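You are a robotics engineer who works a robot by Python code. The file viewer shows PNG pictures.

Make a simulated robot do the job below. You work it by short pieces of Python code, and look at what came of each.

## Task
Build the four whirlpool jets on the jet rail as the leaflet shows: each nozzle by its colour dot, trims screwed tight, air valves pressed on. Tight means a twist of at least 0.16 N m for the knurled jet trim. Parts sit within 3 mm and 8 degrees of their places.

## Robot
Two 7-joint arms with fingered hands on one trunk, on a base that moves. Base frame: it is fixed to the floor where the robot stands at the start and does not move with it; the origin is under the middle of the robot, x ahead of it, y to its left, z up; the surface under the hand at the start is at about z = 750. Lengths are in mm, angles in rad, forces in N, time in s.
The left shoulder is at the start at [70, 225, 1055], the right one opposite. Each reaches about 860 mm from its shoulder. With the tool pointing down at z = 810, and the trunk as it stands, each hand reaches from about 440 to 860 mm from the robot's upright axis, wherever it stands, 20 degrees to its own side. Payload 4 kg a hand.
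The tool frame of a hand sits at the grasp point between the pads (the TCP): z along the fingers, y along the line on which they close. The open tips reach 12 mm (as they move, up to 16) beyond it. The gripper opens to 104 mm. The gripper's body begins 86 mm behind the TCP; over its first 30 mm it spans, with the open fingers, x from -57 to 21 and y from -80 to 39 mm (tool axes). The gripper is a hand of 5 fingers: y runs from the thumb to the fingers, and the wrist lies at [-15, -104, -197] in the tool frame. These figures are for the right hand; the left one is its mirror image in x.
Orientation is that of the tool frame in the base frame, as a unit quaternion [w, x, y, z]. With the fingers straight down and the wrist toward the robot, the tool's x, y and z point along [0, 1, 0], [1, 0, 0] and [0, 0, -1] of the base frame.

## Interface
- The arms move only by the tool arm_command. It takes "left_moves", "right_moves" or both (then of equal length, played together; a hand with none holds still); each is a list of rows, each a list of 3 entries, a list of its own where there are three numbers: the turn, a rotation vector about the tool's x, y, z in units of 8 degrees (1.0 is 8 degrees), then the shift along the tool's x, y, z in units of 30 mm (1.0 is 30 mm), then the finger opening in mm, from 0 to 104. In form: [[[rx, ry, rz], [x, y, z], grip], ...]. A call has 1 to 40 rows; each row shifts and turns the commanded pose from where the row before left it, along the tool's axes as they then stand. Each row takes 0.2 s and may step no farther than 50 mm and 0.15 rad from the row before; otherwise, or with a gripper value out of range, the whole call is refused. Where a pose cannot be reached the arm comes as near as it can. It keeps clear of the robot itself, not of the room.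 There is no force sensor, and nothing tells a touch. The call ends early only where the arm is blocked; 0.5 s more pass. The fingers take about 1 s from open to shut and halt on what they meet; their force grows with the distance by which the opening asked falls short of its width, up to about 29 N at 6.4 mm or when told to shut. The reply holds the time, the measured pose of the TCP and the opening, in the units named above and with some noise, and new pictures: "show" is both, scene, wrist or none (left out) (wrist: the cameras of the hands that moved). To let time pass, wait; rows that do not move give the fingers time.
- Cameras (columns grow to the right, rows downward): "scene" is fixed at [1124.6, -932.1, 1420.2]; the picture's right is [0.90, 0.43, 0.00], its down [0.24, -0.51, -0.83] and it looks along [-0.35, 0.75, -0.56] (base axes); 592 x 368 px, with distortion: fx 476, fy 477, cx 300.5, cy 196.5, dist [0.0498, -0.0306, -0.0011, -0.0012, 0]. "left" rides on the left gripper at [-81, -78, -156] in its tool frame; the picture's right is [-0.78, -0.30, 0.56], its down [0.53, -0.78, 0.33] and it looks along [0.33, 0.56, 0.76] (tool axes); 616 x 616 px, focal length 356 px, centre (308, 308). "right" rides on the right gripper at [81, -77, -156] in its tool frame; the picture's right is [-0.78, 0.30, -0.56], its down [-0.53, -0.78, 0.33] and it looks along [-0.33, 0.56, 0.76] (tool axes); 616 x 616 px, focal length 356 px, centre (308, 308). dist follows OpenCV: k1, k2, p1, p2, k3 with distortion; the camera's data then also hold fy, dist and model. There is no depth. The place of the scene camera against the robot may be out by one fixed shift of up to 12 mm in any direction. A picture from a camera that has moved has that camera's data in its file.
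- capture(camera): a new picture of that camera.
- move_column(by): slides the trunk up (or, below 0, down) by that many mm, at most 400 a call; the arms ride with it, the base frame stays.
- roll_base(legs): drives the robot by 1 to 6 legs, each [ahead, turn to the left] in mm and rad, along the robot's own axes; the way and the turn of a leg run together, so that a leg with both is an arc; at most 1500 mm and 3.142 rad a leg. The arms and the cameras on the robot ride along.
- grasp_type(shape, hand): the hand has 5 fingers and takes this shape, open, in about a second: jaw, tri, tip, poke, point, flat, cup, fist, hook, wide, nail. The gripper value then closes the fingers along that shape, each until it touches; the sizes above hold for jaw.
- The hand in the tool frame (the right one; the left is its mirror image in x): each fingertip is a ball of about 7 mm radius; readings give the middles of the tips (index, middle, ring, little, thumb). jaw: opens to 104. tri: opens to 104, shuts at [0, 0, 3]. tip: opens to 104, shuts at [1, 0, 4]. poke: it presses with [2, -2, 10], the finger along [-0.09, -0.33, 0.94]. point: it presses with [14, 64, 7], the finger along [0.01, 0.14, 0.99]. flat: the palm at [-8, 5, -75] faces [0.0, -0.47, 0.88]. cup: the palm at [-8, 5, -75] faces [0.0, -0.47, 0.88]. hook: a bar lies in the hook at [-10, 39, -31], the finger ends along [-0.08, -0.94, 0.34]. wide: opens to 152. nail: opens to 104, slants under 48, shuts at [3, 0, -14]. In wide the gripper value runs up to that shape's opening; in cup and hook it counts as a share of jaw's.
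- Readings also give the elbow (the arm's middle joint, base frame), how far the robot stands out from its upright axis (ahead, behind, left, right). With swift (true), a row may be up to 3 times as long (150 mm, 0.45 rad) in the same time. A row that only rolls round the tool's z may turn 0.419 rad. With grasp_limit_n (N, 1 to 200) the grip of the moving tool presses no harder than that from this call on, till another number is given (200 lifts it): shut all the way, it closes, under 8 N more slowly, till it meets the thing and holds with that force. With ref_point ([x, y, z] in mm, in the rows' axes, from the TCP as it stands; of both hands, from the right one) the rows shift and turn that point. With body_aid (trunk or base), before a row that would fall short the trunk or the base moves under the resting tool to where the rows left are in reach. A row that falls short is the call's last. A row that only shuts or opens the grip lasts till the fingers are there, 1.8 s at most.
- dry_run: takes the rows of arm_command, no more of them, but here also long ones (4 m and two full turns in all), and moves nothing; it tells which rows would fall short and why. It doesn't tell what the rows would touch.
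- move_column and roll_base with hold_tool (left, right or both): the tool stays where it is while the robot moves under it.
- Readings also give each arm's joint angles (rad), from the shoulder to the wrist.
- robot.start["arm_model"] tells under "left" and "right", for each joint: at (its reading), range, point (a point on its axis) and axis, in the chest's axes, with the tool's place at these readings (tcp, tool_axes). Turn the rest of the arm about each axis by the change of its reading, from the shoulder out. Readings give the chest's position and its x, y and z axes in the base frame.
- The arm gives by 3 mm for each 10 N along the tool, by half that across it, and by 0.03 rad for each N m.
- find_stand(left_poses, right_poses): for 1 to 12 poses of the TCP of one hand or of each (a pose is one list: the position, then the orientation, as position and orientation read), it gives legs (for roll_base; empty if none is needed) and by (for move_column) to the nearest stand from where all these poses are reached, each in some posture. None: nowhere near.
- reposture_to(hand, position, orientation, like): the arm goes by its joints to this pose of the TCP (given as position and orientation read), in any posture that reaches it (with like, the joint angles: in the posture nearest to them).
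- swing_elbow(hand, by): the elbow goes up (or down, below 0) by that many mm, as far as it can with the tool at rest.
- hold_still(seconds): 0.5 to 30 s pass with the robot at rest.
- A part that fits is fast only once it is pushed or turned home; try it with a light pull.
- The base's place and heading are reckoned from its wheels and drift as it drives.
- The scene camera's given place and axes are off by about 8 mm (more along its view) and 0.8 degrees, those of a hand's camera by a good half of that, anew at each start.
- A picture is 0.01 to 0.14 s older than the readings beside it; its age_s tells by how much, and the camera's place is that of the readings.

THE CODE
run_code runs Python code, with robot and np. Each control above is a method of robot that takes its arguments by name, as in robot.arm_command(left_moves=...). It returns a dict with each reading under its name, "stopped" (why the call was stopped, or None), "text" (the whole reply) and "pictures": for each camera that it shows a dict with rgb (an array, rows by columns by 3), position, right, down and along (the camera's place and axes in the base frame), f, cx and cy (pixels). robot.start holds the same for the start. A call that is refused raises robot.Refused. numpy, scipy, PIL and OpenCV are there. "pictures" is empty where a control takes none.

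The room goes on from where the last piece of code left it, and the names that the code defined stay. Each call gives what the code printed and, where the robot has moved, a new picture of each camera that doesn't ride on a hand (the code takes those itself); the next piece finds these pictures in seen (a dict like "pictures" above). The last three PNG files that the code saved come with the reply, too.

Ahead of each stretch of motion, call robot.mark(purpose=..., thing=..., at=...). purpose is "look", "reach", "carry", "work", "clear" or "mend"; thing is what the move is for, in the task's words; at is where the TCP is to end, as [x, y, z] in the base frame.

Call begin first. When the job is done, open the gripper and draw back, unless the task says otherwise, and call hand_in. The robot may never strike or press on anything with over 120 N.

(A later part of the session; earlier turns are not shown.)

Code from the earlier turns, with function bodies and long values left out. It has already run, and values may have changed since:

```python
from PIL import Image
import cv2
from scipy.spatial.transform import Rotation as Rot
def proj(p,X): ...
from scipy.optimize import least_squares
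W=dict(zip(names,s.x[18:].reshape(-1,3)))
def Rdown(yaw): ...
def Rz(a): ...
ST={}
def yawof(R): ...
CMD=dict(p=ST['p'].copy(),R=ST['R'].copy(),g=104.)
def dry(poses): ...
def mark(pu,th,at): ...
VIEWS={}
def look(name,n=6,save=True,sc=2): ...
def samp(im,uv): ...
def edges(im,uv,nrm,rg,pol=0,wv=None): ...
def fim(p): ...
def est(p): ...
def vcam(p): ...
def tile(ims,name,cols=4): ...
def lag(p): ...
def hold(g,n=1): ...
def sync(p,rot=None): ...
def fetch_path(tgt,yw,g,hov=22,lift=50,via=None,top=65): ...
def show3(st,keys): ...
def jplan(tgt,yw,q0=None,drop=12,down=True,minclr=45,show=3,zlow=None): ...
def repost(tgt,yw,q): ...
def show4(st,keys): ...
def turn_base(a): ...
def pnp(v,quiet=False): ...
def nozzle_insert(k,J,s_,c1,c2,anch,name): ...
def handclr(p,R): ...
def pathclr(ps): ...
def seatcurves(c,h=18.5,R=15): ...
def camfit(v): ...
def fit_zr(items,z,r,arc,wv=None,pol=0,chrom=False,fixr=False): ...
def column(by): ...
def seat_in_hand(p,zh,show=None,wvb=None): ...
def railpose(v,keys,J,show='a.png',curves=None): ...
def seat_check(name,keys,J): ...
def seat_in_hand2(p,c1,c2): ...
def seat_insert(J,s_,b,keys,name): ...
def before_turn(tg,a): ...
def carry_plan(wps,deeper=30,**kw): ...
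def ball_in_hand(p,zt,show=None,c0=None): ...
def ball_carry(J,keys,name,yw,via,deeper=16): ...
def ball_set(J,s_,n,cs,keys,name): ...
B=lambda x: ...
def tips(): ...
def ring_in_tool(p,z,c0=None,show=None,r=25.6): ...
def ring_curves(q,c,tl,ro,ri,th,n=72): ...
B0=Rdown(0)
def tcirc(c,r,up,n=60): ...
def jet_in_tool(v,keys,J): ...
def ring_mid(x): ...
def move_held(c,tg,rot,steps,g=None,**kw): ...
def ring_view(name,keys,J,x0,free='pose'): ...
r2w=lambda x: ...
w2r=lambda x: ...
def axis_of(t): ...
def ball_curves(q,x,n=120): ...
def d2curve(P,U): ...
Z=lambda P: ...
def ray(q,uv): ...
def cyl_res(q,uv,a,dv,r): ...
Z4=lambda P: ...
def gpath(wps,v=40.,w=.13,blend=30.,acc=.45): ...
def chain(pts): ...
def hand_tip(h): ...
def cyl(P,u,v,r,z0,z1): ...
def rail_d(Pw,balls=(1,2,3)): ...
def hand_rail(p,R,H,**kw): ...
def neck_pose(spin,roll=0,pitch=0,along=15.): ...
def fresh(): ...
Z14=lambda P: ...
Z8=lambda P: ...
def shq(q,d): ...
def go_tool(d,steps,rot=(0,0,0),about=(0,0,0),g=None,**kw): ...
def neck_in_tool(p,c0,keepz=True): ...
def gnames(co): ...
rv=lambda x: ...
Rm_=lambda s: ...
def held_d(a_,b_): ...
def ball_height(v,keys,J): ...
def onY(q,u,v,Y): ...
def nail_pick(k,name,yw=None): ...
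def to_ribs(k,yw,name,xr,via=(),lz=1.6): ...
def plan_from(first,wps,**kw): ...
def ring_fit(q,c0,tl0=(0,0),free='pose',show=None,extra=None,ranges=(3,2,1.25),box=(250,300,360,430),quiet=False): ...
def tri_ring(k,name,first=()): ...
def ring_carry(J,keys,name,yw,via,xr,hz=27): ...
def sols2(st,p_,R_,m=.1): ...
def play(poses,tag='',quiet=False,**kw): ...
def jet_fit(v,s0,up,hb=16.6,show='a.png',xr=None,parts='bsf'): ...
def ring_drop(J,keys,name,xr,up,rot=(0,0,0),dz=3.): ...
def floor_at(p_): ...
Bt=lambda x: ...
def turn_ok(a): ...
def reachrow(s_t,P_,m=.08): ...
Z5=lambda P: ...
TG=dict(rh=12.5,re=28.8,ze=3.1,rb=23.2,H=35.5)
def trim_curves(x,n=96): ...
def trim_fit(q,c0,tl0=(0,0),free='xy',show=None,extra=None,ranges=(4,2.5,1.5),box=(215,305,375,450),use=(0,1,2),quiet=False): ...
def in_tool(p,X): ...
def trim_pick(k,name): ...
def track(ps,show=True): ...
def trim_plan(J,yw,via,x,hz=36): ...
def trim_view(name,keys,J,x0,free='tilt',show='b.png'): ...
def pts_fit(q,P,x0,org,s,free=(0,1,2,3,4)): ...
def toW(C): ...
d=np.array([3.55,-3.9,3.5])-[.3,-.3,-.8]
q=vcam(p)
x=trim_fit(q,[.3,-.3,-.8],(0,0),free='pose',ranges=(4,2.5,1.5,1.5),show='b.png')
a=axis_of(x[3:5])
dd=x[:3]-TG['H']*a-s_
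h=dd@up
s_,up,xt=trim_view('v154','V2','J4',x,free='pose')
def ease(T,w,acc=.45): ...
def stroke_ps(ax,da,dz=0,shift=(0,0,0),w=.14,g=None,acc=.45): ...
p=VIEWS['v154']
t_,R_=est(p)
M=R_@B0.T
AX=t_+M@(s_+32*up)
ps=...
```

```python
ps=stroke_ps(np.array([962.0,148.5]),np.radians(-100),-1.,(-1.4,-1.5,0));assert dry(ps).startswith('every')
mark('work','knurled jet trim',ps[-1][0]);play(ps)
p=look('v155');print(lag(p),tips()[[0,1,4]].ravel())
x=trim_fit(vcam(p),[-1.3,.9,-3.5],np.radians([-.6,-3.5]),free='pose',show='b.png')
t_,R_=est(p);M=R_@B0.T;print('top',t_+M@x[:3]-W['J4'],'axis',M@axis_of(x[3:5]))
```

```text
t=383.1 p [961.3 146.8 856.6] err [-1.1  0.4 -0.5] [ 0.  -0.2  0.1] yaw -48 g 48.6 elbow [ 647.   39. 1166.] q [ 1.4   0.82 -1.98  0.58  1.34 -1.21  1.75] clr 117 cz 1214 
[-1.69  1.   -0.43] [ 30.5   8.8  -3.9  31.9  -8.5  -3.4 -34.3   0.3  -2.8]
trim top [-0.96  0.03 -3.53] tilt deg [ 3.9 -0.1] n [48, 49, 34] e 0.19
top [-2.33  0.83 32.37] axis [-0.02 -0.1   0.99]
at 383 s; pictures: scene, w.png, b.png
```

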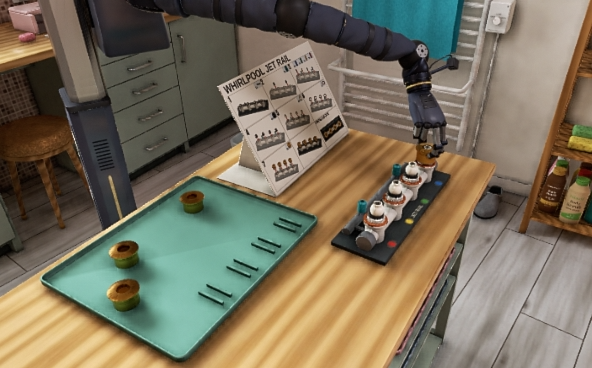

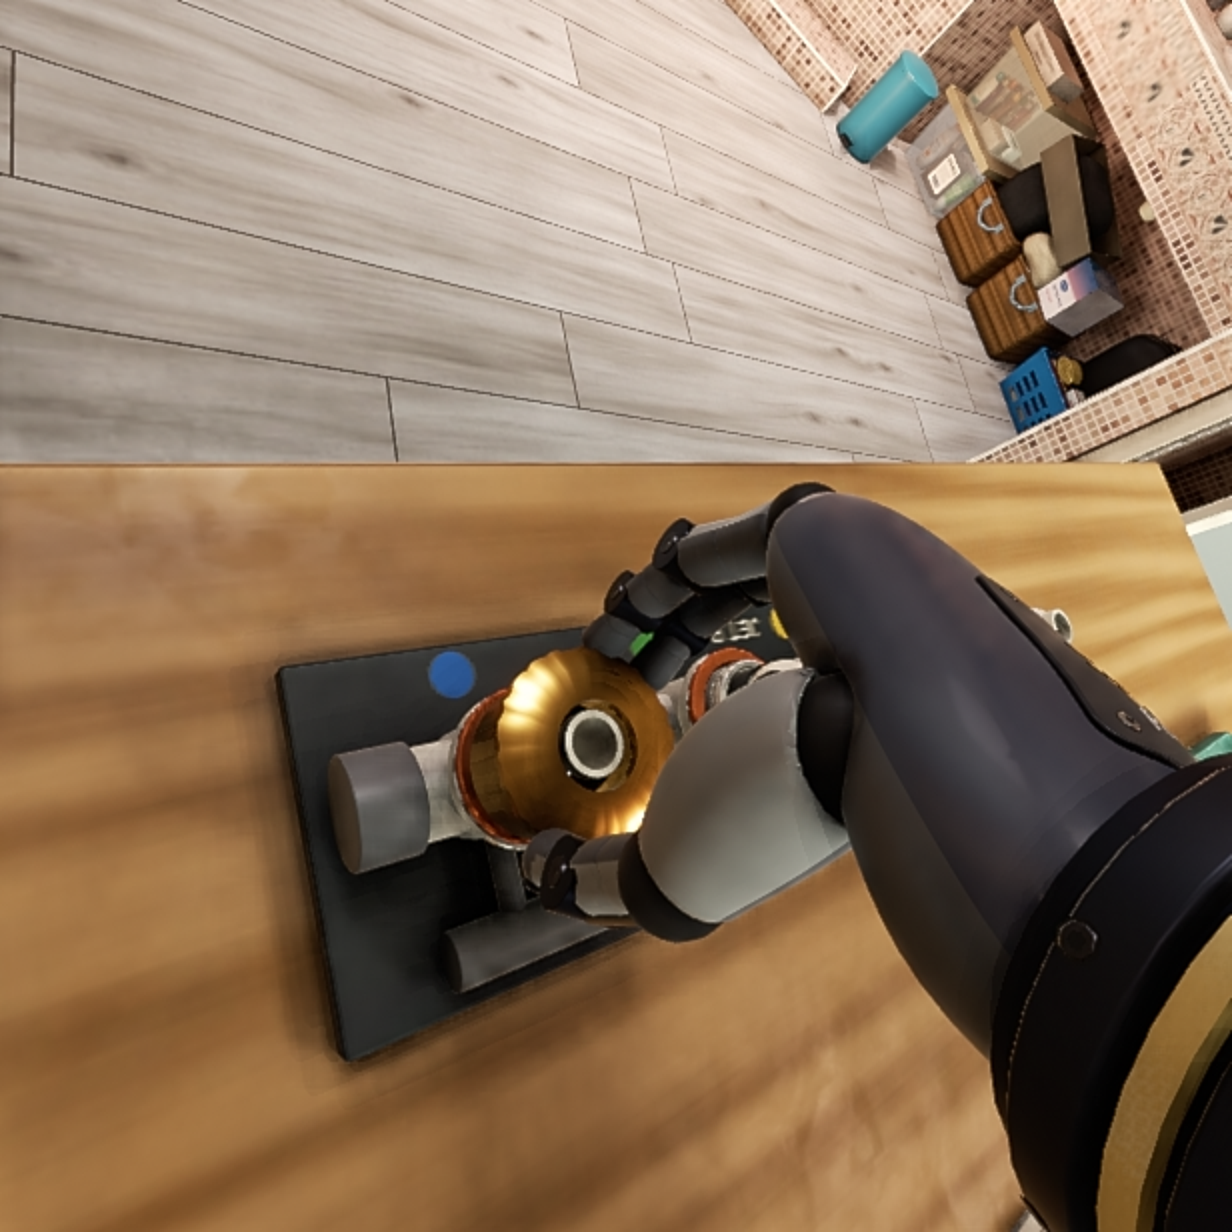

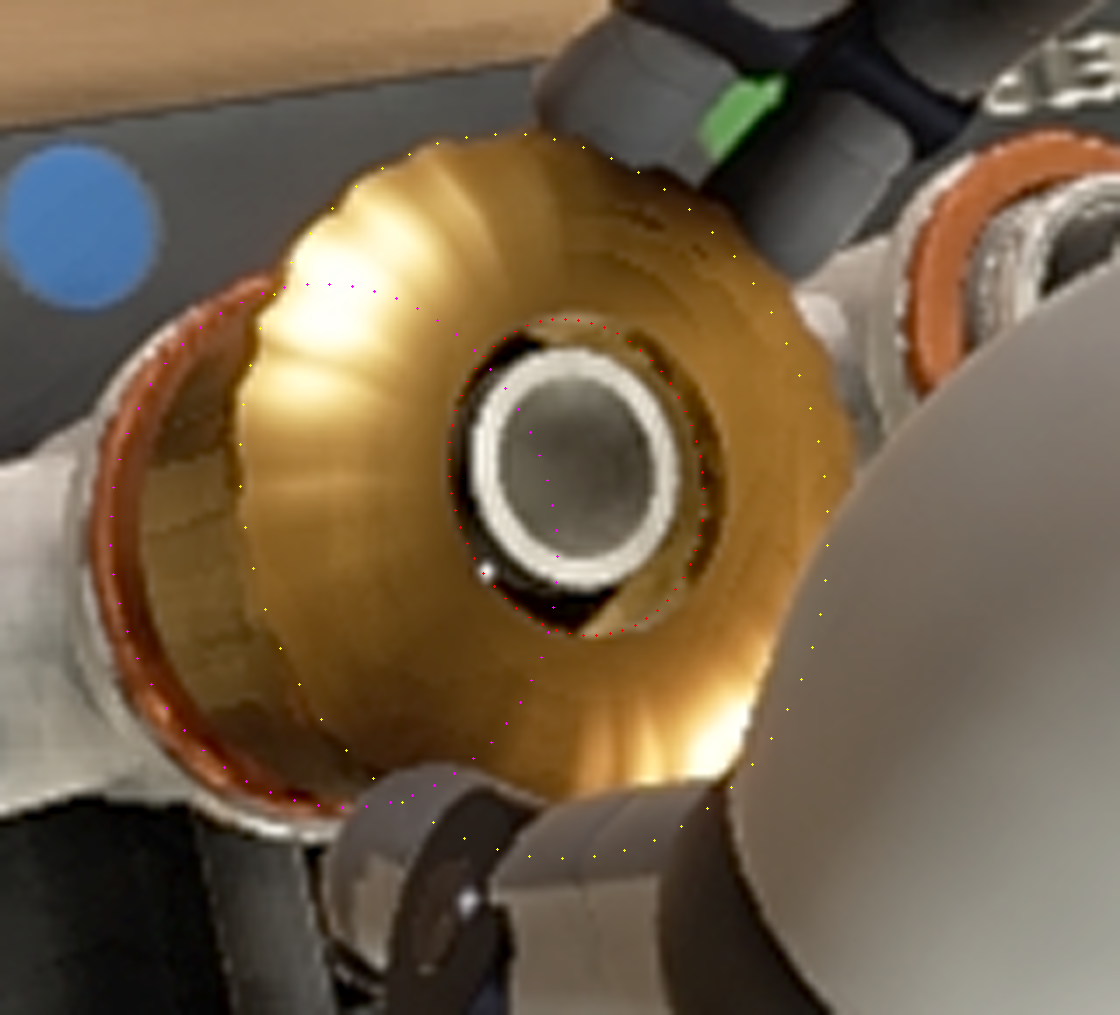

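```python
def circ_edges(q,c,r,a,rg,pol,n=96):
    u=proj(q,tcirc(c,r,a,n));t=np.roll(u,-1,0)-np.roll(u,1,0);nr=np.c_[t[:,1],-t[:,0]];nr/=np.linalg.norm(nr,axis=1)[:,None];nr*=np.sign(((u-u.mean(0))*nr).sum(1))[:,None]
    d,g=edges(fim(q),u,nr,rg,pol);return u,nr,d,g
def upfit(v,J,h0,show=None):
    p=VIEWS[v];q=vcam(p);t_,R_=est(p);M=R_@B0.T;u=M.T@[0,0,1.];tl=[-u[1],u[0]];c=in_tool(p,W[J]+[-.9,.5,h0])
    x=trim_fit(q,c,tl,free='xyz',use=(0,1),ranges=(4,2.5,1.5,1.5),show=show);print(v,'top',(t_+M@x[:3]-W[J]).round(2));return x
for v in('v154','v155'):
    for h in(31,33): x=upfit(v,'J4',h,'b.png' if v=='v155' else 'a.png')
```

```text
trim top [-1.46  1.26 -3.29] tilt deg [-0.4 -3.8] n [54, 58, 0] e 0.23
v154 top [-1.62  1.12 32.47]
trim top [-1.49  1.28 -3.22] tilt deg [-0.4 -3.8] n [53, 57, 0] e 0.23
v154 top [-1.65  1.12 32.55]
trim top [ 0.04 -0.96 -4.7 ] tilt deg [-1.  -3.5] n [46, 59, 0] e 0.25
v155 top [-2.45 -0.5  31.12]
trim top [ 0.03 -0.96 -4.69] tilt deg [-1.  -3.5] n [46, 59, 0] e 0.25
v155 top [-2.45 -0.5  31.13]
at 383 s; pictures: a.png, b.png
```

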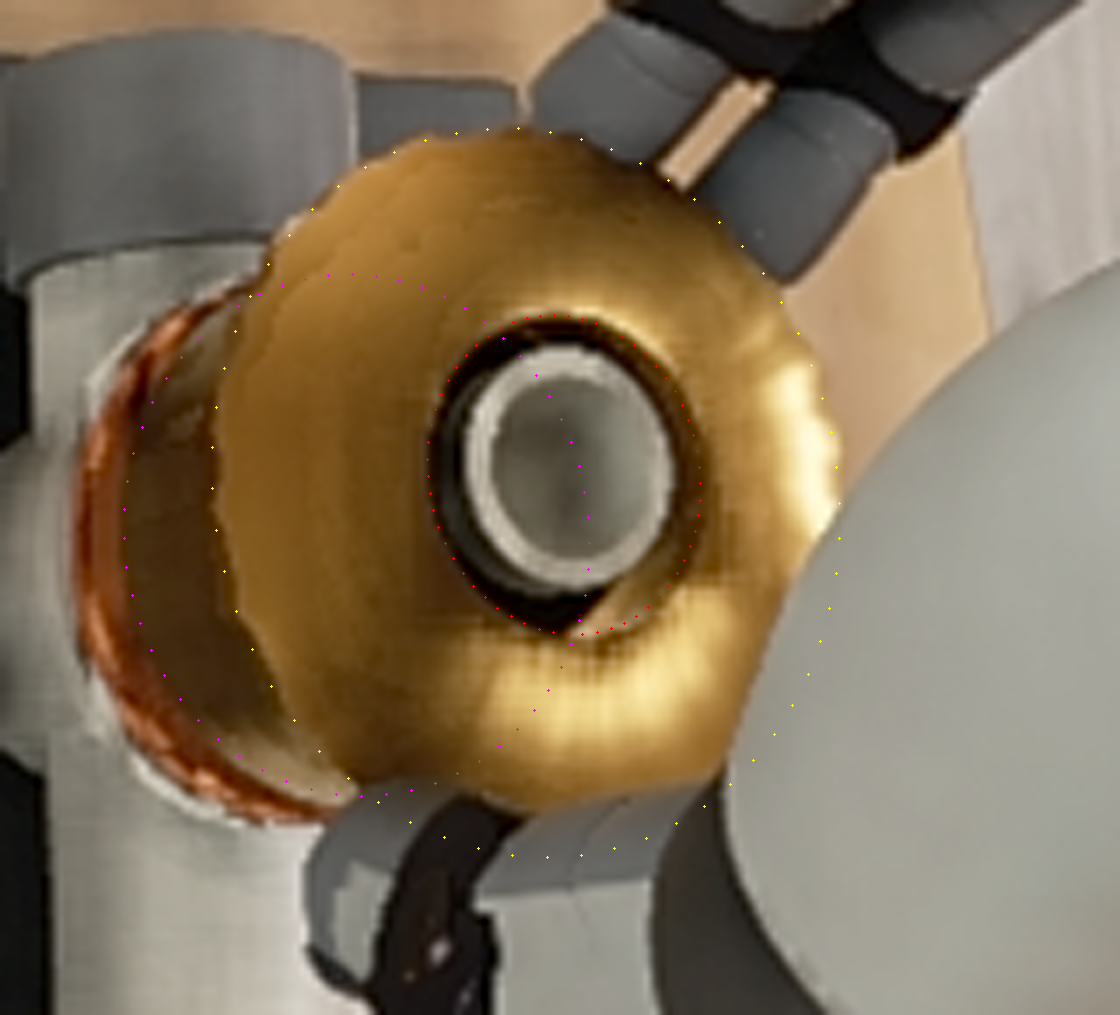

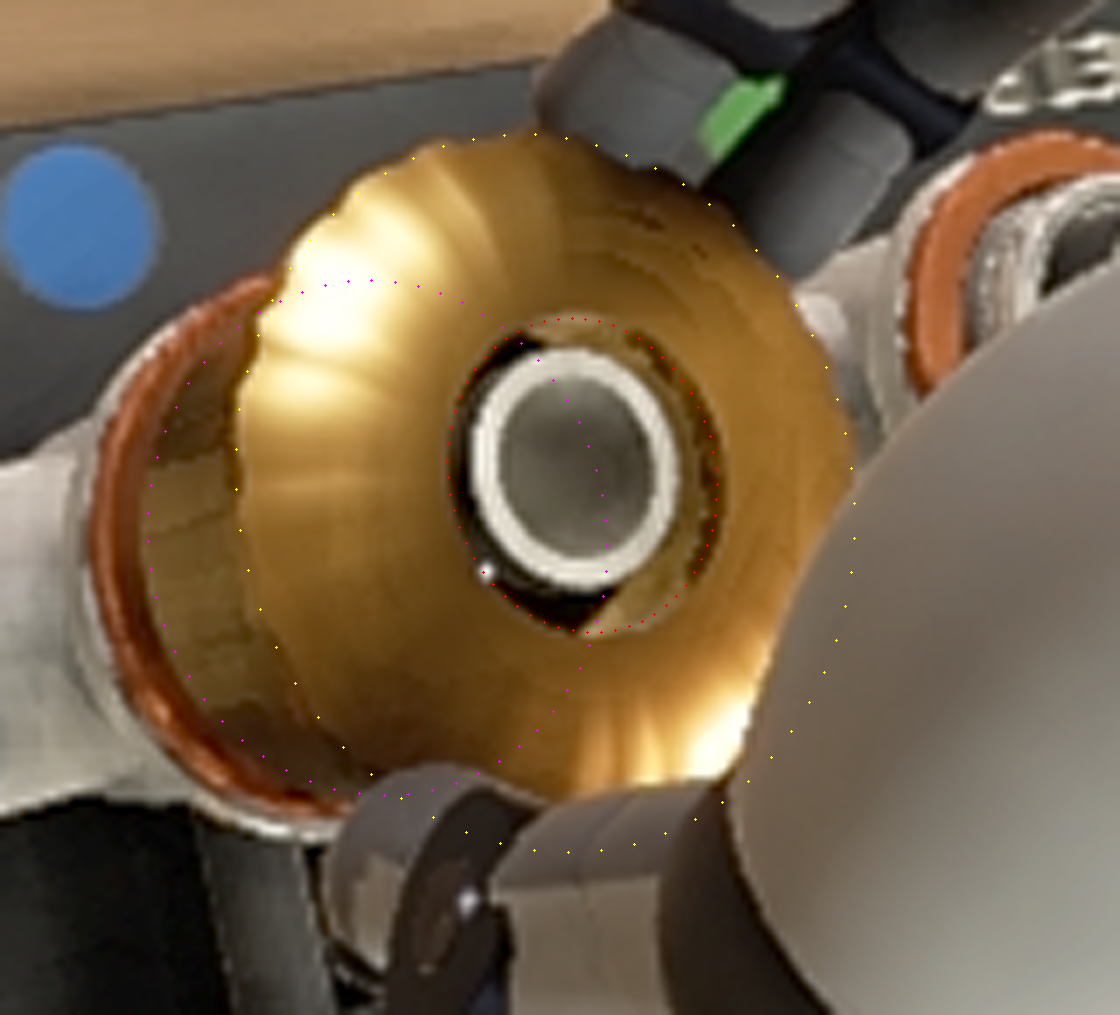

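```python
AXC=np.array([962.0,148.1]);YH=np.radians(55)
tg=np.r_[AXC,855.3];y0=yawof(CMD['R'])
ps=plan_from(hold(68),[(tg+[0,0,.5],y0+.3,68),(tg,YH,68)],w=.145,acc=.5) if False else None
keep=dict(CMD);CMD['g']=68
ps=hold(68)+gpath([(tg+[0,0,.5],Rdown(y0+.45),68),(tg,Rdown(YH),68)],w=.145,acc=.5);CMD.update(keep)
print(len(ps),dry(ps)[:200]);assert dry(ps).startswith('every')
mark('work','knurled jet trim',tg);play(ps)
def on_thread(name,keys,J,h0,show='b.png'):
    p=look(name,save=False);q=vcam(p);s_,up=jet_in_tool(name,keys,J);tl=[-up[1],up[0]]
    x=trim_fit(q,s_+h0*up,tl,free='xyz',use=(0,1),ranges=(4,2.5,1.5,1.5),show=show,quiet=True)
    # height if it stands on the axis: where the sight line through its top passes the axis
    o=q['position'];r=x[:3]-o;k=np.linalg.lstsq(np.c_[r,-up],s_-o,rcond=None)[0];miss=o+k[0]*r-s_-k[1]*up
    print('top in tool',x[:3].round(2),'height by size %.2f'%((x[:3]-s_)@up),'by axis %.2f'%k[1],'miss',miss.round(2),'lag',lag(p));return s_,up,x,k[1]
s_,up,xt,h=on_thread('v156','V2','J4',31.5)
```

```text
15 every row is in reach
right fingertips at the last pose, as now bent (base frame): [[973.0, 179.0, 850.0], [987.0, 169.0, 850.0], [979.0, 132.0, 920.0], [988.0, 123.0, 924.0], [941.0, 120.0, 851.0]]
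 t=387.5 p [961.2 148.7 853.4] err [-0.8  0.6 -1.9] [ 0.3 -0.1 -0.2] yaw 55 g 69.4 elbow [ 648.  -68. 1156.] q [ 1.18  1.13 -1.58  0.7   2.2  -0.67 -0.74] clr 113 cz 1215 
v156  V2(-0.3,1.6 r4.41 e0.08)
pnp shift [ 0.26 -1.53  0.02] res px [0. 0.]
J4 in tool [  0.64   0.03 -32.38] up [0.01 0.   1.  ]
top in tool [0.65 0.13 0.3 ] height by size 32.68 by axis 32.44 miss [-0.03 -0.03  0.  ] lag [-0.34  0.34 -2.06]
at 387 s; pictures: scene, b.png
```

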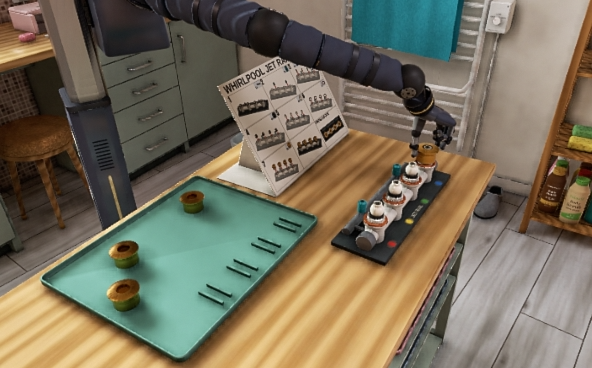

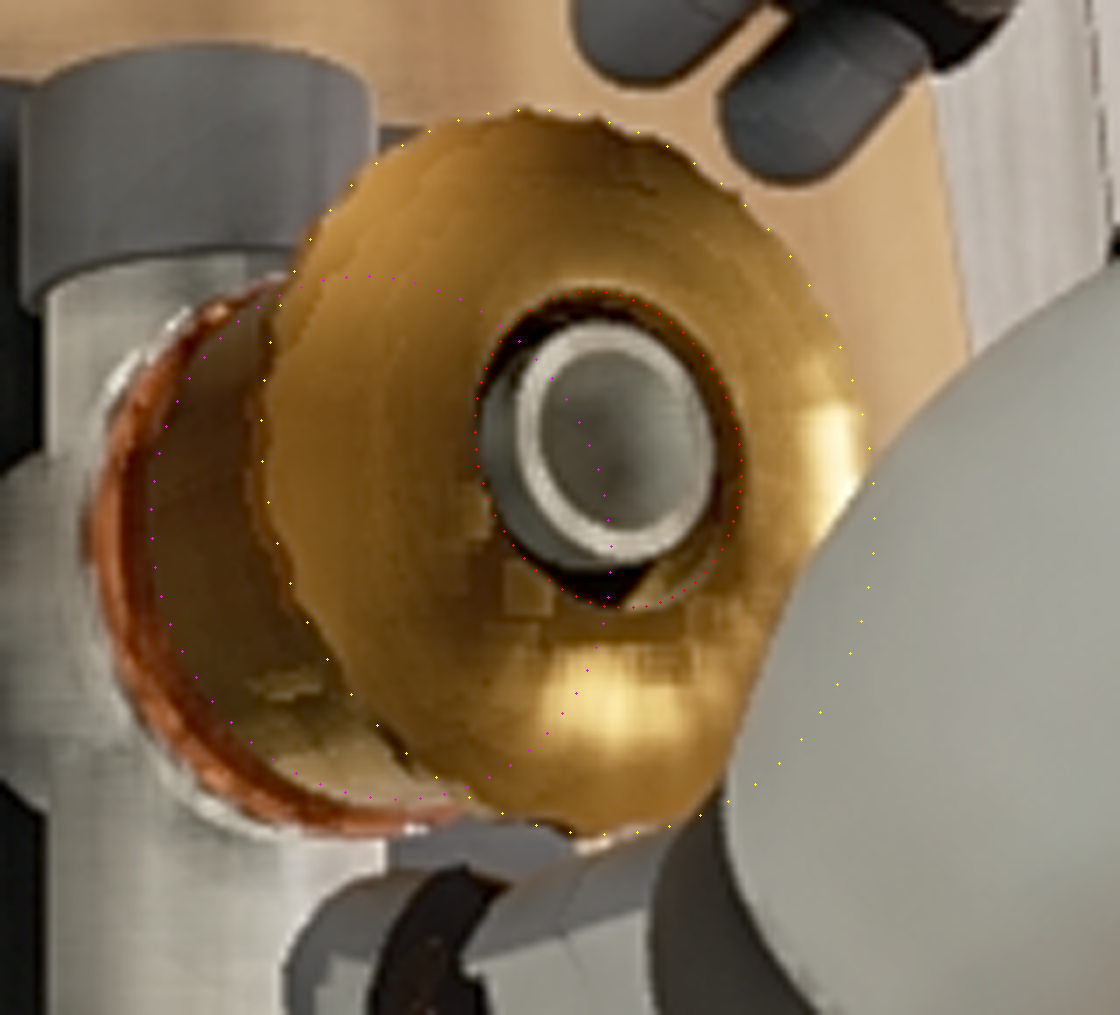

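```python
def neck_hole(v,h=32.5):
    p=VIEWS[v];q=vcam(p);t_,R_=est(p);M=R_@B0.T;u=M.T@[0,0,1.]
    return p,q,u
p0=CMD['p']+[.2,.2,1.5]
play([(p0,CMD['R'],62),(p0,CMD['R'],0)],grasp_limit_n=12)
s_,up,xt,h=on_thread('v157','V2','J4',32,'a.png');print(tips()[[0,1,4]].ravel())
ps=stroke_ps(np.array([962.2,148.2]),np.radians(-105),-1.2,(0,0,-1.2));assert dry(ps).startswith('every')
mark('work','knurled jet trim',ps[-1][0]);play(ps)
p=look('v158',save=False);print(lag(p),tips()[[0,1,4]].ravel());x=upfit('v158','J4',31,'b.png');print(x)
```

```text
t=388.9 p [961.6 150.1 854.4] err [-0.6  1.8 -2.4] [ 0.3 -0.2 -0.3] yaw 55 g 50.7 elbow [ 648.  -65. 1156.] q [ 1.19  1.13 -1.58  0.7   2.19 -0.67 -0.74] clr 113 cz 1215 
v157  V2(-0.7,1.2 r4.44 e0.08)
pnp shift [ 0.66 -1.16  0.03] res px [0. 0.]
J4 in tool [ -0.8   -0.78 -34.11] up [ 0.01 -0.    1.  ]
top in tool [-0.75 -0.68 -1.36] height by size 32.75 by axis 32.54 miss [-0.01 -0.01  0.  ] lag [-0.79  1.42 -1.84]
[ 30.1   8.9  -4.4  29.8  -8.9  -3.8 -36.4   0.   -2.7]
 t=392.3 p [961.2 146.1 854. ] err [-1.1 -2.1 -0.4] [-0.1 -0.1 -0. ] yaw -50 g 48.1 elbow [ 645.   53. 1158.] q [ 1.39  0.78 -1.99  0.53  1.3  -1.24  1.78] clr 112 cz 1213 
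[-0.75 -1.3  -0.57] [ 29.2   8.3  -4.2  29.3  -8.7  -3.6 -35.8  -0.1  -3.5]
trim top [-0.48 -1.06 -1.57] tilt deg [-0.1  0.1] n [46, 49, 0] e 0.29
v158 top [-1.93 -0.95 31.38]
[-0.48 -1.06 -1.57 -0.    0.  ]
at 392 s; pictures: scene, a.png, b.png
```

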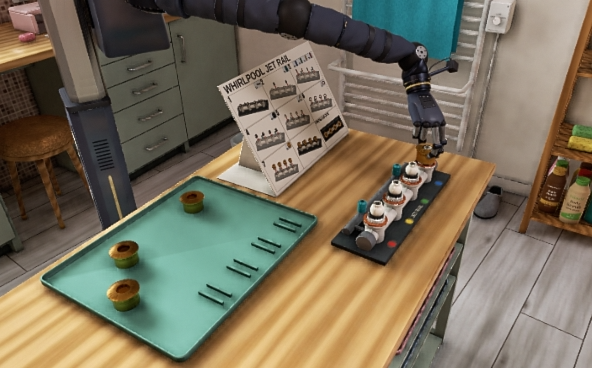

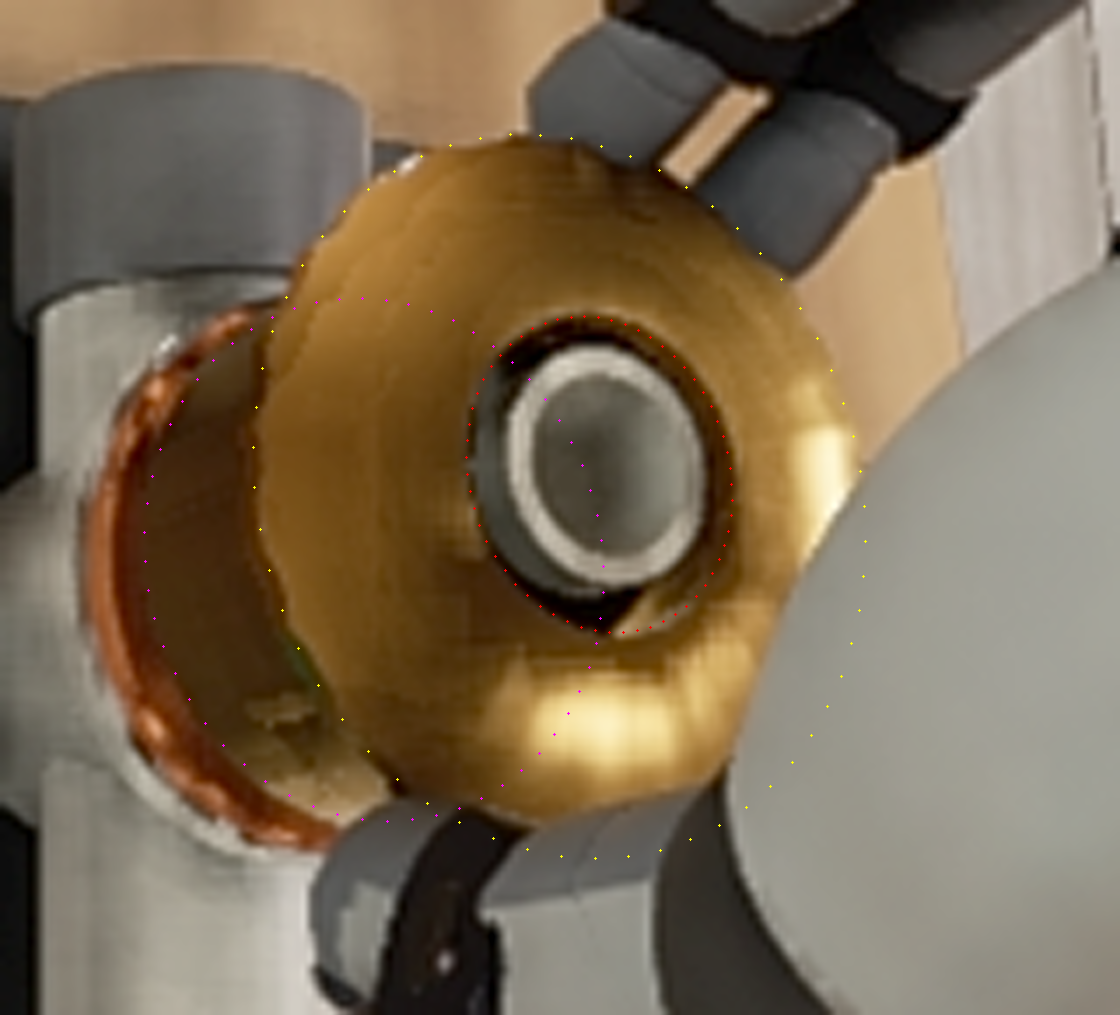

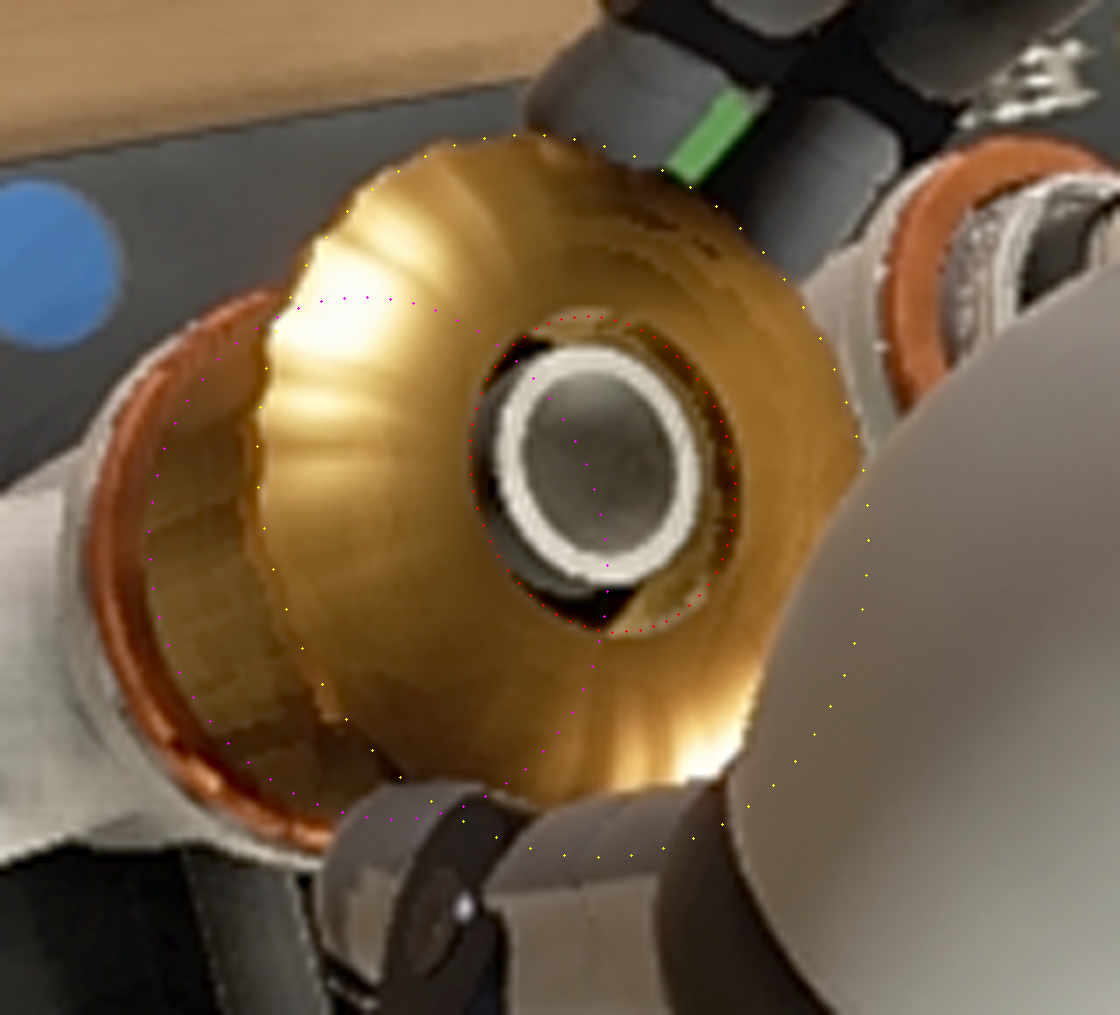

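```python
def neck_h(v,J,quiet=False):
    p=VIEWS[v];q=vcam(p);t_,R_=est(p);M=R_@B0.T;u=M.T@[0,0,1.];tl=[-u[1],u[0]]
    x=trim_fit(q,in_tool(p,W[J]+[-.9,.5,HH.get(J,32)]),tl,free='xyz',use=(0,1),ranges=(4,2.5,1.5,1.5),quiet=True)
    c=in_tool(p,W[J]+[0,0,32.5]);c=x[:3]+u*((c-x[:3])@u)
    for rg in(2.5,1.5,1.25):
        u1,n1,d1,g1=circ_edges(q,c,9.3,u,rg,-1,48);u2,n2,d2,g2=circ_edges(q,c,7.2,u,rg,1,48)
        E=np.vstack([u1+d1[:,None]*n1,u2+d2[:,None]*n2]);N=np.vstack([n1,n2]);w=np.clip(np.r_[g1,g2]/np.percentile(np.r_[g1,g2],60),0,1)
        f=lambda y:((np.vstack([proj(q,tcirc(c+[y[0],y[1],0],y[2],u,48)),proj(q,tcirc(c+[y[0],y[1],0],y[3],u,48))])-E)*N).sum(1)*w
        s=least_squares(f,[0,0,9.3,7.2],loss='cauchy',f_scale=.3);c=c+[s.x[0],s.x[1],0]
    o=q['position'];r=x[:3]-o;k=np.linalg.lstsq(np.c_[r,-u],c-o,rcond=None)[0];miss=o+k[0]*r-c-k[1]*u
    if not quiet: print(v,'yaw %.0f'%np.degrees(yawof(R_)),'trim top over neck top %.2f'%k[1],'miss',miss[:2].round(2),'r',s.x[2:].round(2),'by size %.2f'%(t_+M@x[:3]-W[J])[2])
    return k[1]
HH={}
for v in('v154','v155','v156','v157','v158'): neck_h(v,'J4')
```

```text
v154 yaw 52 trim top over neck top -0.58 miss [-0.29 -0.25] r [9.34 7.27] by size 32.55
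v155 yaw -48 trim top over neck top 1.07 miss [-0.5  -0.45] r [9.34 7.23] by size 31.13
v156 yaw 55 trim top over neck top -0.83 miss [-0.29 -0.3 ] r [9.29 7.25] by size 32.66
v157 yaw 55 trim top over neck top -0.93 miss [-0.26 -0.26] r [9.32 7.29] by size 32.72
v158 yaw -50 trim top over neck top 0.45 miss [-0.54 -0.54] r [9.34 7.25] by size 31.41
at 392 s; pictures: none, as the robot has not moved
```

```python
VN=[158]
def nv(): VN[0]+=1;return 'v%d'%VN[0]
def back_ps(tg,yh,g=64):
    """open, then roll back to yaw yh; the small shift to tg rides on the first row"""
    y0=yawof(CMD['R']);o=[(CMD['p'].copy(),CMD['R'],g),(np.array(tg,float),Rdown(y0+.12),g)]
    for s in ease(yh-y0-.12,.3,.6): o.append((np.array(tg,float),Rdown(y0+.12+(yh-y0-.12)*s),g))
    return o
def yerr(n=1):
    p=VIEWS[list(VIEWS)[-1]];return np.degrees(Rot.from_matrix(est(p)[1]@p['cR'].T).as_rotvec()[2])
LOG=[]
def cycle(J,ax,z,yh,yl,press=1.0,dz=.7):
    ps=back_ps(np.r_[ax,z],np.radians(yh));assert dry(ps).startswith('every'),dry(ps)
    mark('work','knurled jet trim',ps[-1][0]);play(ps+[(ps[-1][0],ps[-1][1],0)],quiet=True,grasp_limit_n=12)
    a=nv();pa=look(a,save=False);ha=neck_h(a,J,True);xa=trim_fit(vcam(pa),[-.5,-.5,-1.3],free='xyz',use=(0,1),quiet=True);ea=yerr();ga=ST['g']
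    if not 45<ga<55 or not -4<xa[2]<1.5: print('odd grip',ga,xa);raise RuntimeError('grip')
    ps=stroke_ps(ax,np.radians(yl-yh),-dz,(0,0,-press),w=.145,acc=.5);assert dry(ps).startswith('every'),dry(ps)
    mark('work','knurled jet trim',ps[-1][0]);play(ps,quiet=True)
    b=nv();pb=look(b,save=False);hb=neck_h(b,J,True);xb=trim_fit(vcam(pb),xa[:3],free='xyz',use=(0,1),quiet=True)
    print(a,'t=%.0f'%ST['r']['time'],'start: neck %.2f'%ha,'top',xa[:3].round(1),'g',ga,'lag',lag(pa).round(1),'yaw err %.2f'%ea,'| end: neck %.2f'%hb,'top',xb[:3].round(1),'g',ST['g'],'lag',lag(pb).round(1),'yaw err %.2f'%yerr())
    LOG.append((J,a,b,ha,hb));return ha,hb,xa,xb
HH['J4']=31.5
r=cycle('J4',np.array([962.0,148.0]),855.9,57,-53)
HH['J4']=31
r=cycle('J4',np.array([962.0,148.0]),855.3,57,-53)
def pair(a,b,name='a.png'):
    tile([cv2.resize(np.clip(255*(VIEWS[v]['rgb'][305:450,215:375]/255.)**.7,0,255).astype(np.uint8),None,fx=5,fy=5,interpolation=cv2.INTER_CUBIC) for v in(a,b)],name,2)
pair(*LOG[-1][1:3])
```

```text
v159 t=400 start: neck -1.67 top [ 0.6 -1.6 -1.8] g 49.6 lag [-1.2  0.9 -1.2] yaw err 0.23 | end: neck -0.17 top [ 0.9 -3.  -2.5] g 47.9 lag [-0.1  0.5 -0.7] yaw err -0.41
v161 t=408 start: neck -2.39 top [ 0.4  0.  -1.5] g 48.8 lag [-0.5 -1.5 -1.2] yaw err -0.25 | end: neck -0.70 top [ 0.3 -0.9 -1.9] g 48.2 lag [-0.5 -0.6 -0.5] yaw err -0.18
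at 408 s; pictures: scene, a.png
```

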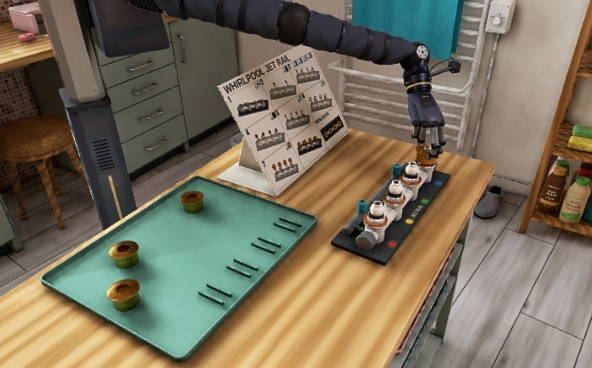

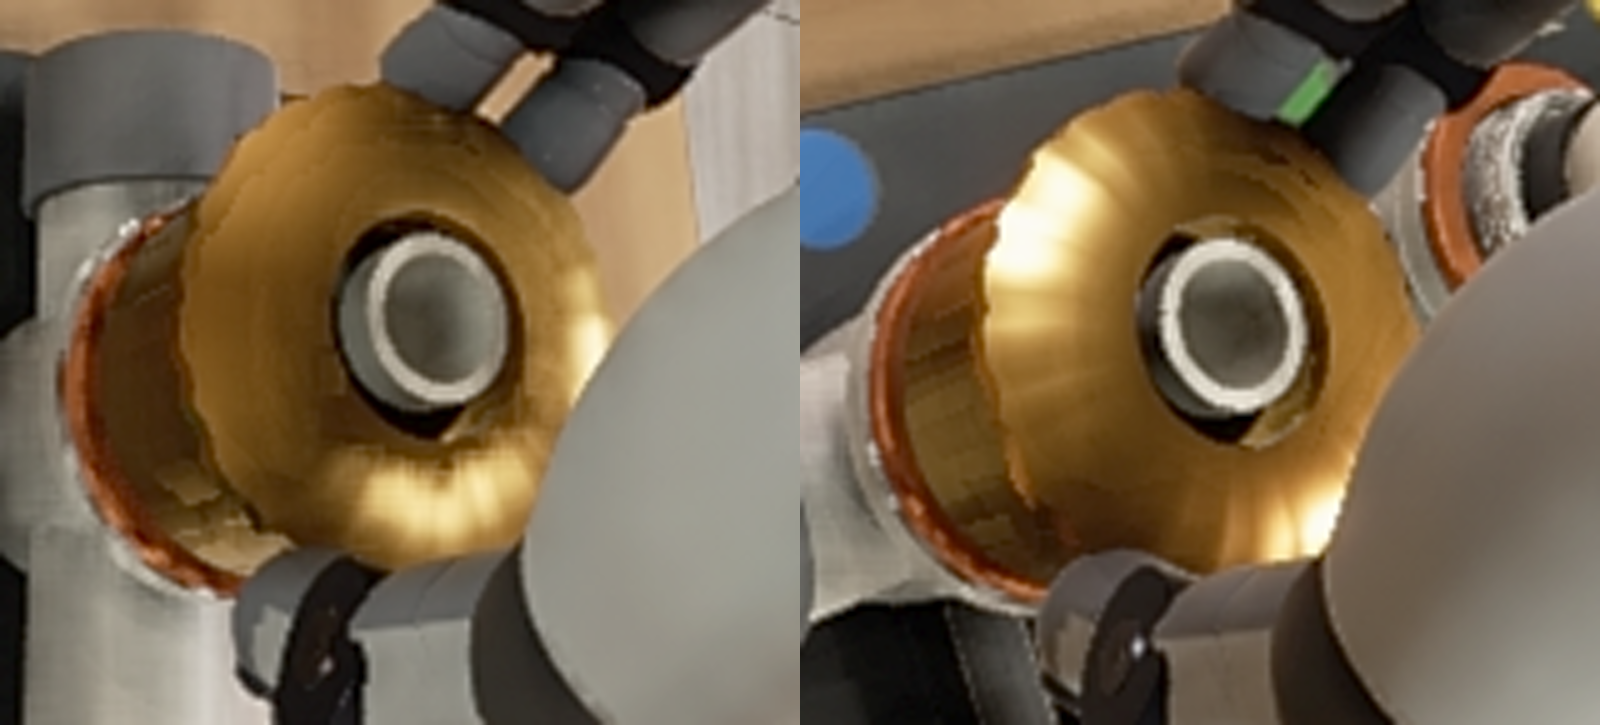

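```python
def scal(v,x=None,plot=False):
    p=VIEWS[v];q=vcam(p);t_,R_=est(p);M=R_@B0.T;u=M.T@[0,0,1.];tl=[-u[1],u[0]]
    if x is None: x=trim_fit(q,[-.3,-.7,-1.6],tl,free='xyz',use=(0,1),ranges=(6,4,2.5,1.5,1.5),quiet=True)
    th=np.radians(np.arange(-180,180,.75));a=axis_of(x[3:5]);e1=np.cross([0,1,0],a);e1/=np.linalg.norm(e1);e2=np.cross(a,e1)
    D=np.outer(np.cos(th),e1)+np.outer(np.sin(th),e2);c=x[:3]-TG['ze']*a
    rr=np.arange(26.6,31,.15);S=np.stack([samp(fim(q),proj(q,c+r*D)) for r in rr],1)
    G=np.linalg.norm(S[:,4:]-S[:,:-4],axis=-1);r2=rr[2:-2];w=np.maximum(G-.6*G.max(1,keepdims=True),0);re=(w*r2).sum(1)/(w.sum(1)+1e-9);g=G.max(1)
    from scipy.ndimage import gaussian_filter1d as gf
    hp=re-gf(re,10,mode='wrap');dg=np.degrees(th);ok=(((dg>22)&(dg<135))|((dg<-25)&(dg>-65)))&(np.abs(hp)<.7)&(g>np.percentile(g,25))
    z=(hp*ok*np.exp(-24j*th)).sum()/ok.sum()*2
    if plot: return dg,hp,ok
    return np.degrees(-np.angle(z))/24,abs(z)
for a,b in [('v147b','v148'),('v154','v155'),('v156','v157'),('v157','v158'),('v159','v160'),('v161','v162')]:
    print(a,b,np.round(scal(a),2),np.round(scal(b),2),'yaw',[round(float(np.degrees(yawof(est(VIEWS[k])[1]))),1) for k in(a,b)])
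im=np.full((900,1500,3),255,np.uint8)
for i,v in enumerate(['v157','v158','v159','v160','v161','v162']):
    dg,hp,ok=scal(v,plot=True)
    for j in range(len(dg)-1): cv2.line(im,(int((dg[j]+180)*4),int(75+150*i-hp[j]*70)),(int((dg[j+1]+180)*4),int(75+150*i-hp[j+1]*70)),(0,0,0) if ok[j] else (200,200,200),1)
Image.fromarray(im).save('a.png')
```

```text
v147b v148 [4.12 0.17] [6.6  0.24] yaw [-37.3, 51.5]
v154 v155 [3.24 0.22] [3.89 0.25] yaw [51.5, -48.4]
v156 v157 [5.19 0.2 ] [5.23 0.18] yaw [54.8, 54.7]
v157 v158 [5.23 0.18] [5.3  0.27] yaw [54.7, -50.0]
v159 v160 [3.94 0.18] [5.27 0.24] yaw [57.2, -53.4]
v161 v162 [-0.96  0.26] [0.96 0.13] yaw [56.8, -53.2]
at 408 s; pictures: a.png
```

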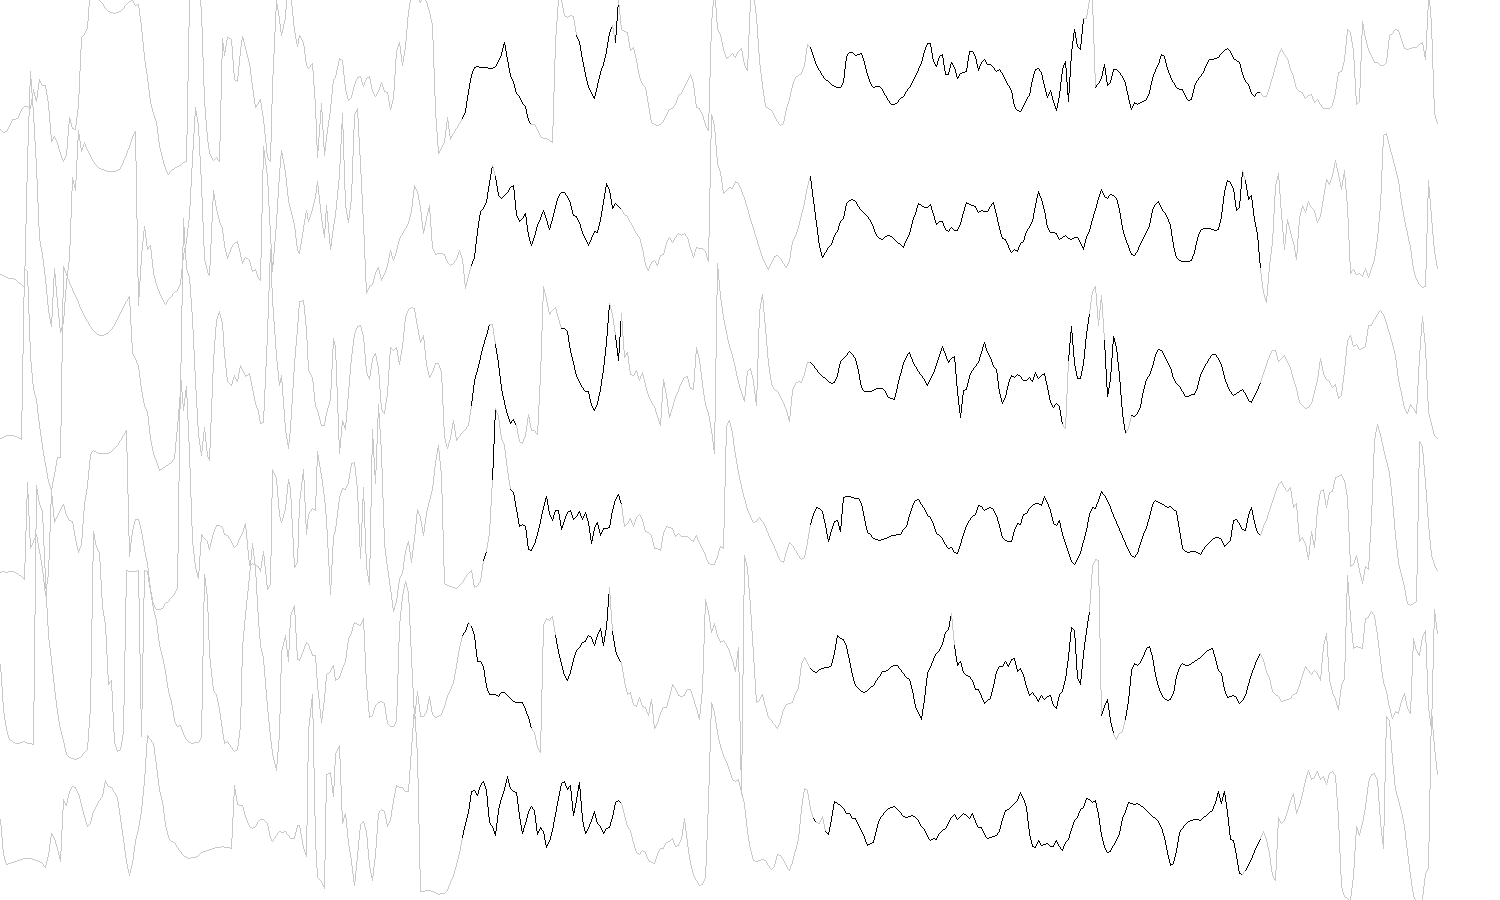

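```python
def run(J,ax,z,yh,yl,n,last=None):
    for i in range(n):
        ha,hb,xa,xb=cycle(J,ax,z,yh,yl);a,b=LOG[-1][1:3];sa,sb=scal(a),scal(b);sl=(sb[0]-sa[0]+7.5)%15-7.5
        dn=None if last is None else last-hb;print('    slip %.1f'%sl,'amp %.2f %.2f'%(sa[1],sb[1]),'down',None if dn is None else round(dn,2),'z',round(z,2))
        step=2*(yh-yl)/360;z=z-step+np.clip(.4*(xa[2]+1.4),-.5,.5);HH[J]-=step;last=hb
        if abs(sl-1)>3 or (dn is not None and dn<.55*step): print('changed');break
    pair(a,b);return z,last
HH['J4']=30.4
zz,last=run('J4',np.array([962.0,148.0]),854.7,57,-53,3,-.70)
```

```text
v163 t=416 start: neck -2.84 top [ 1.1 -0.6 -2.3] g 49.1 lag [-1.  -0.2 -1.1] yaw err -0.44 | end: neck -1.41 top [ 1.6 -2.1 -3.1] g 48.7 lag [-0.6  0.7 -1.1] yaw err -0.34
    slip 1.0 amp 0.21 0.17 down 0.71 z 854.7
v165 t=424 start: neck -3.33 top [ 0.5  0.2 -1.8] g 49.6 lag [ 0.2  0.1 -1. ] yaw err -0.34 | end: neck -2.02 top [ 1.  -1.7 -3.6] g 48.7 lag [-0.6 -0.4  1. ] yaw err -0.35
    slip 2.9 amp 0.15 0.14 down 0.62 z 853.73
v167 t=432 start: neck -4.00 top [ 0.4  0.  -2. ] g 48.1 lag [ 0.5 -0.8 -1. ] yaw err -0.38 | end: neck -2.20 top [ 0.1 -0.6 -2. ] g 47.8 lag [-1.4 -1.6 -0.1] yaw err -0.40
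    slip -0.9 amp 0.16 0.21 down 0.18 z 852.98
changed
at 432 s; pictures: scene, a.png
```

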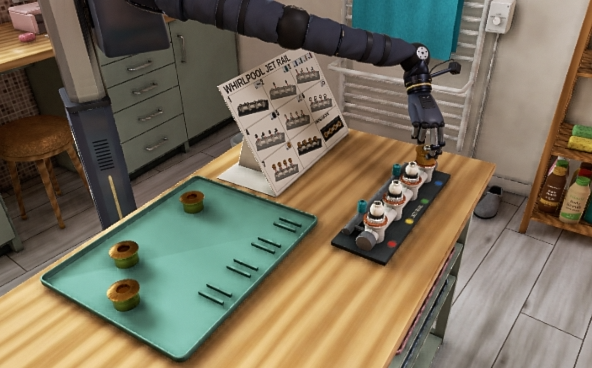

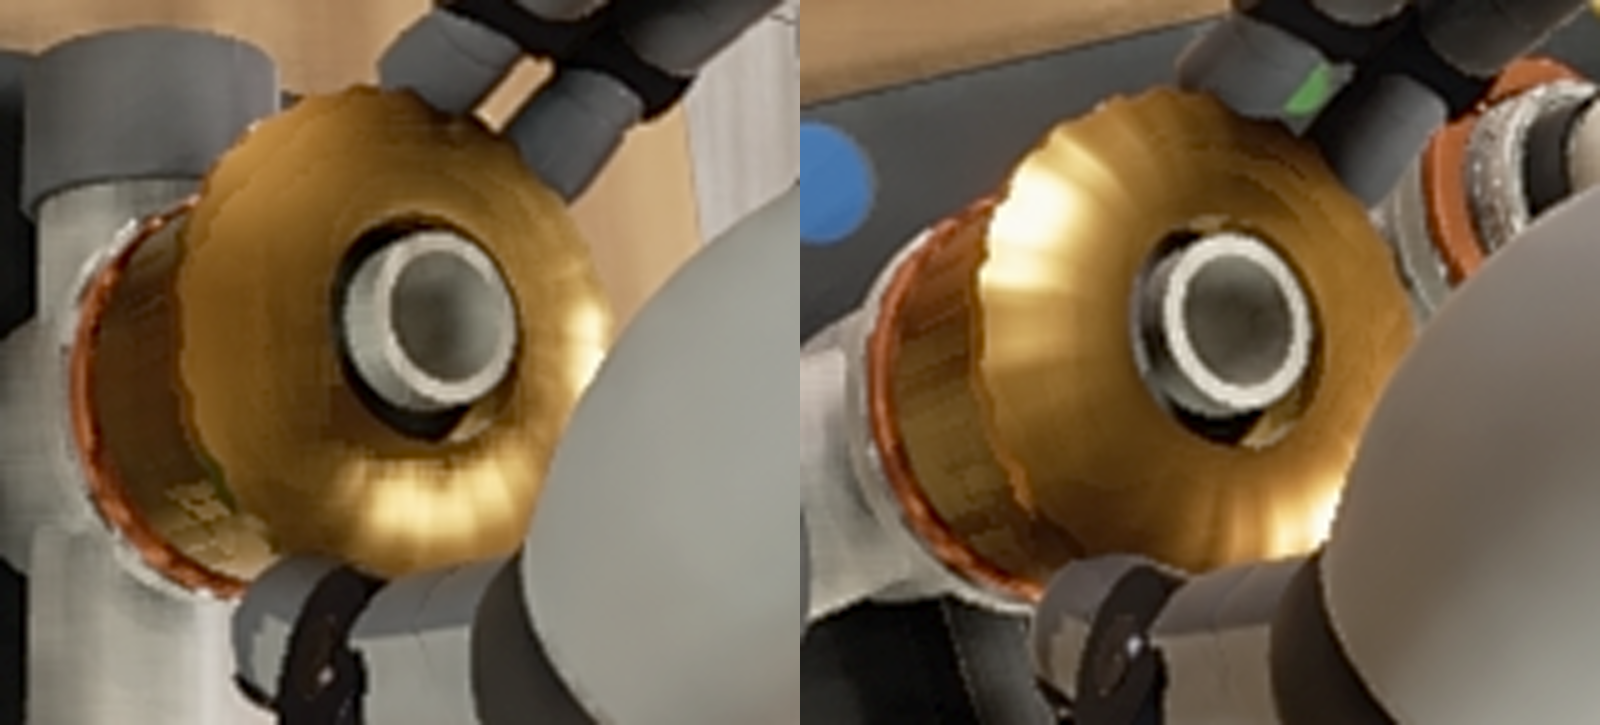

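```python
print(zz,HH)
zz,last=run('J4',np.array([962.0,148.0]),zz+.2,57,-53,1,last)
```

```text
852.1196067985771 {'J4': 28.566666666666666}
v169 t=440 start: neck -4.38 top [ 0.1 -0.  -1.6] g 50.2 lag [-0.7  0.7 -0.8] yaw err -0.32 | end: neck -3.02 top [ 0.  -1.6 -2.6] g 47.6 lag [ 0.2 -0.4  0.6] yaw err -0.48
    slip 1.9 amp 0.23 0.27 down 0.81 z 852.32
at 440 s; pictures: scene, a.png
```

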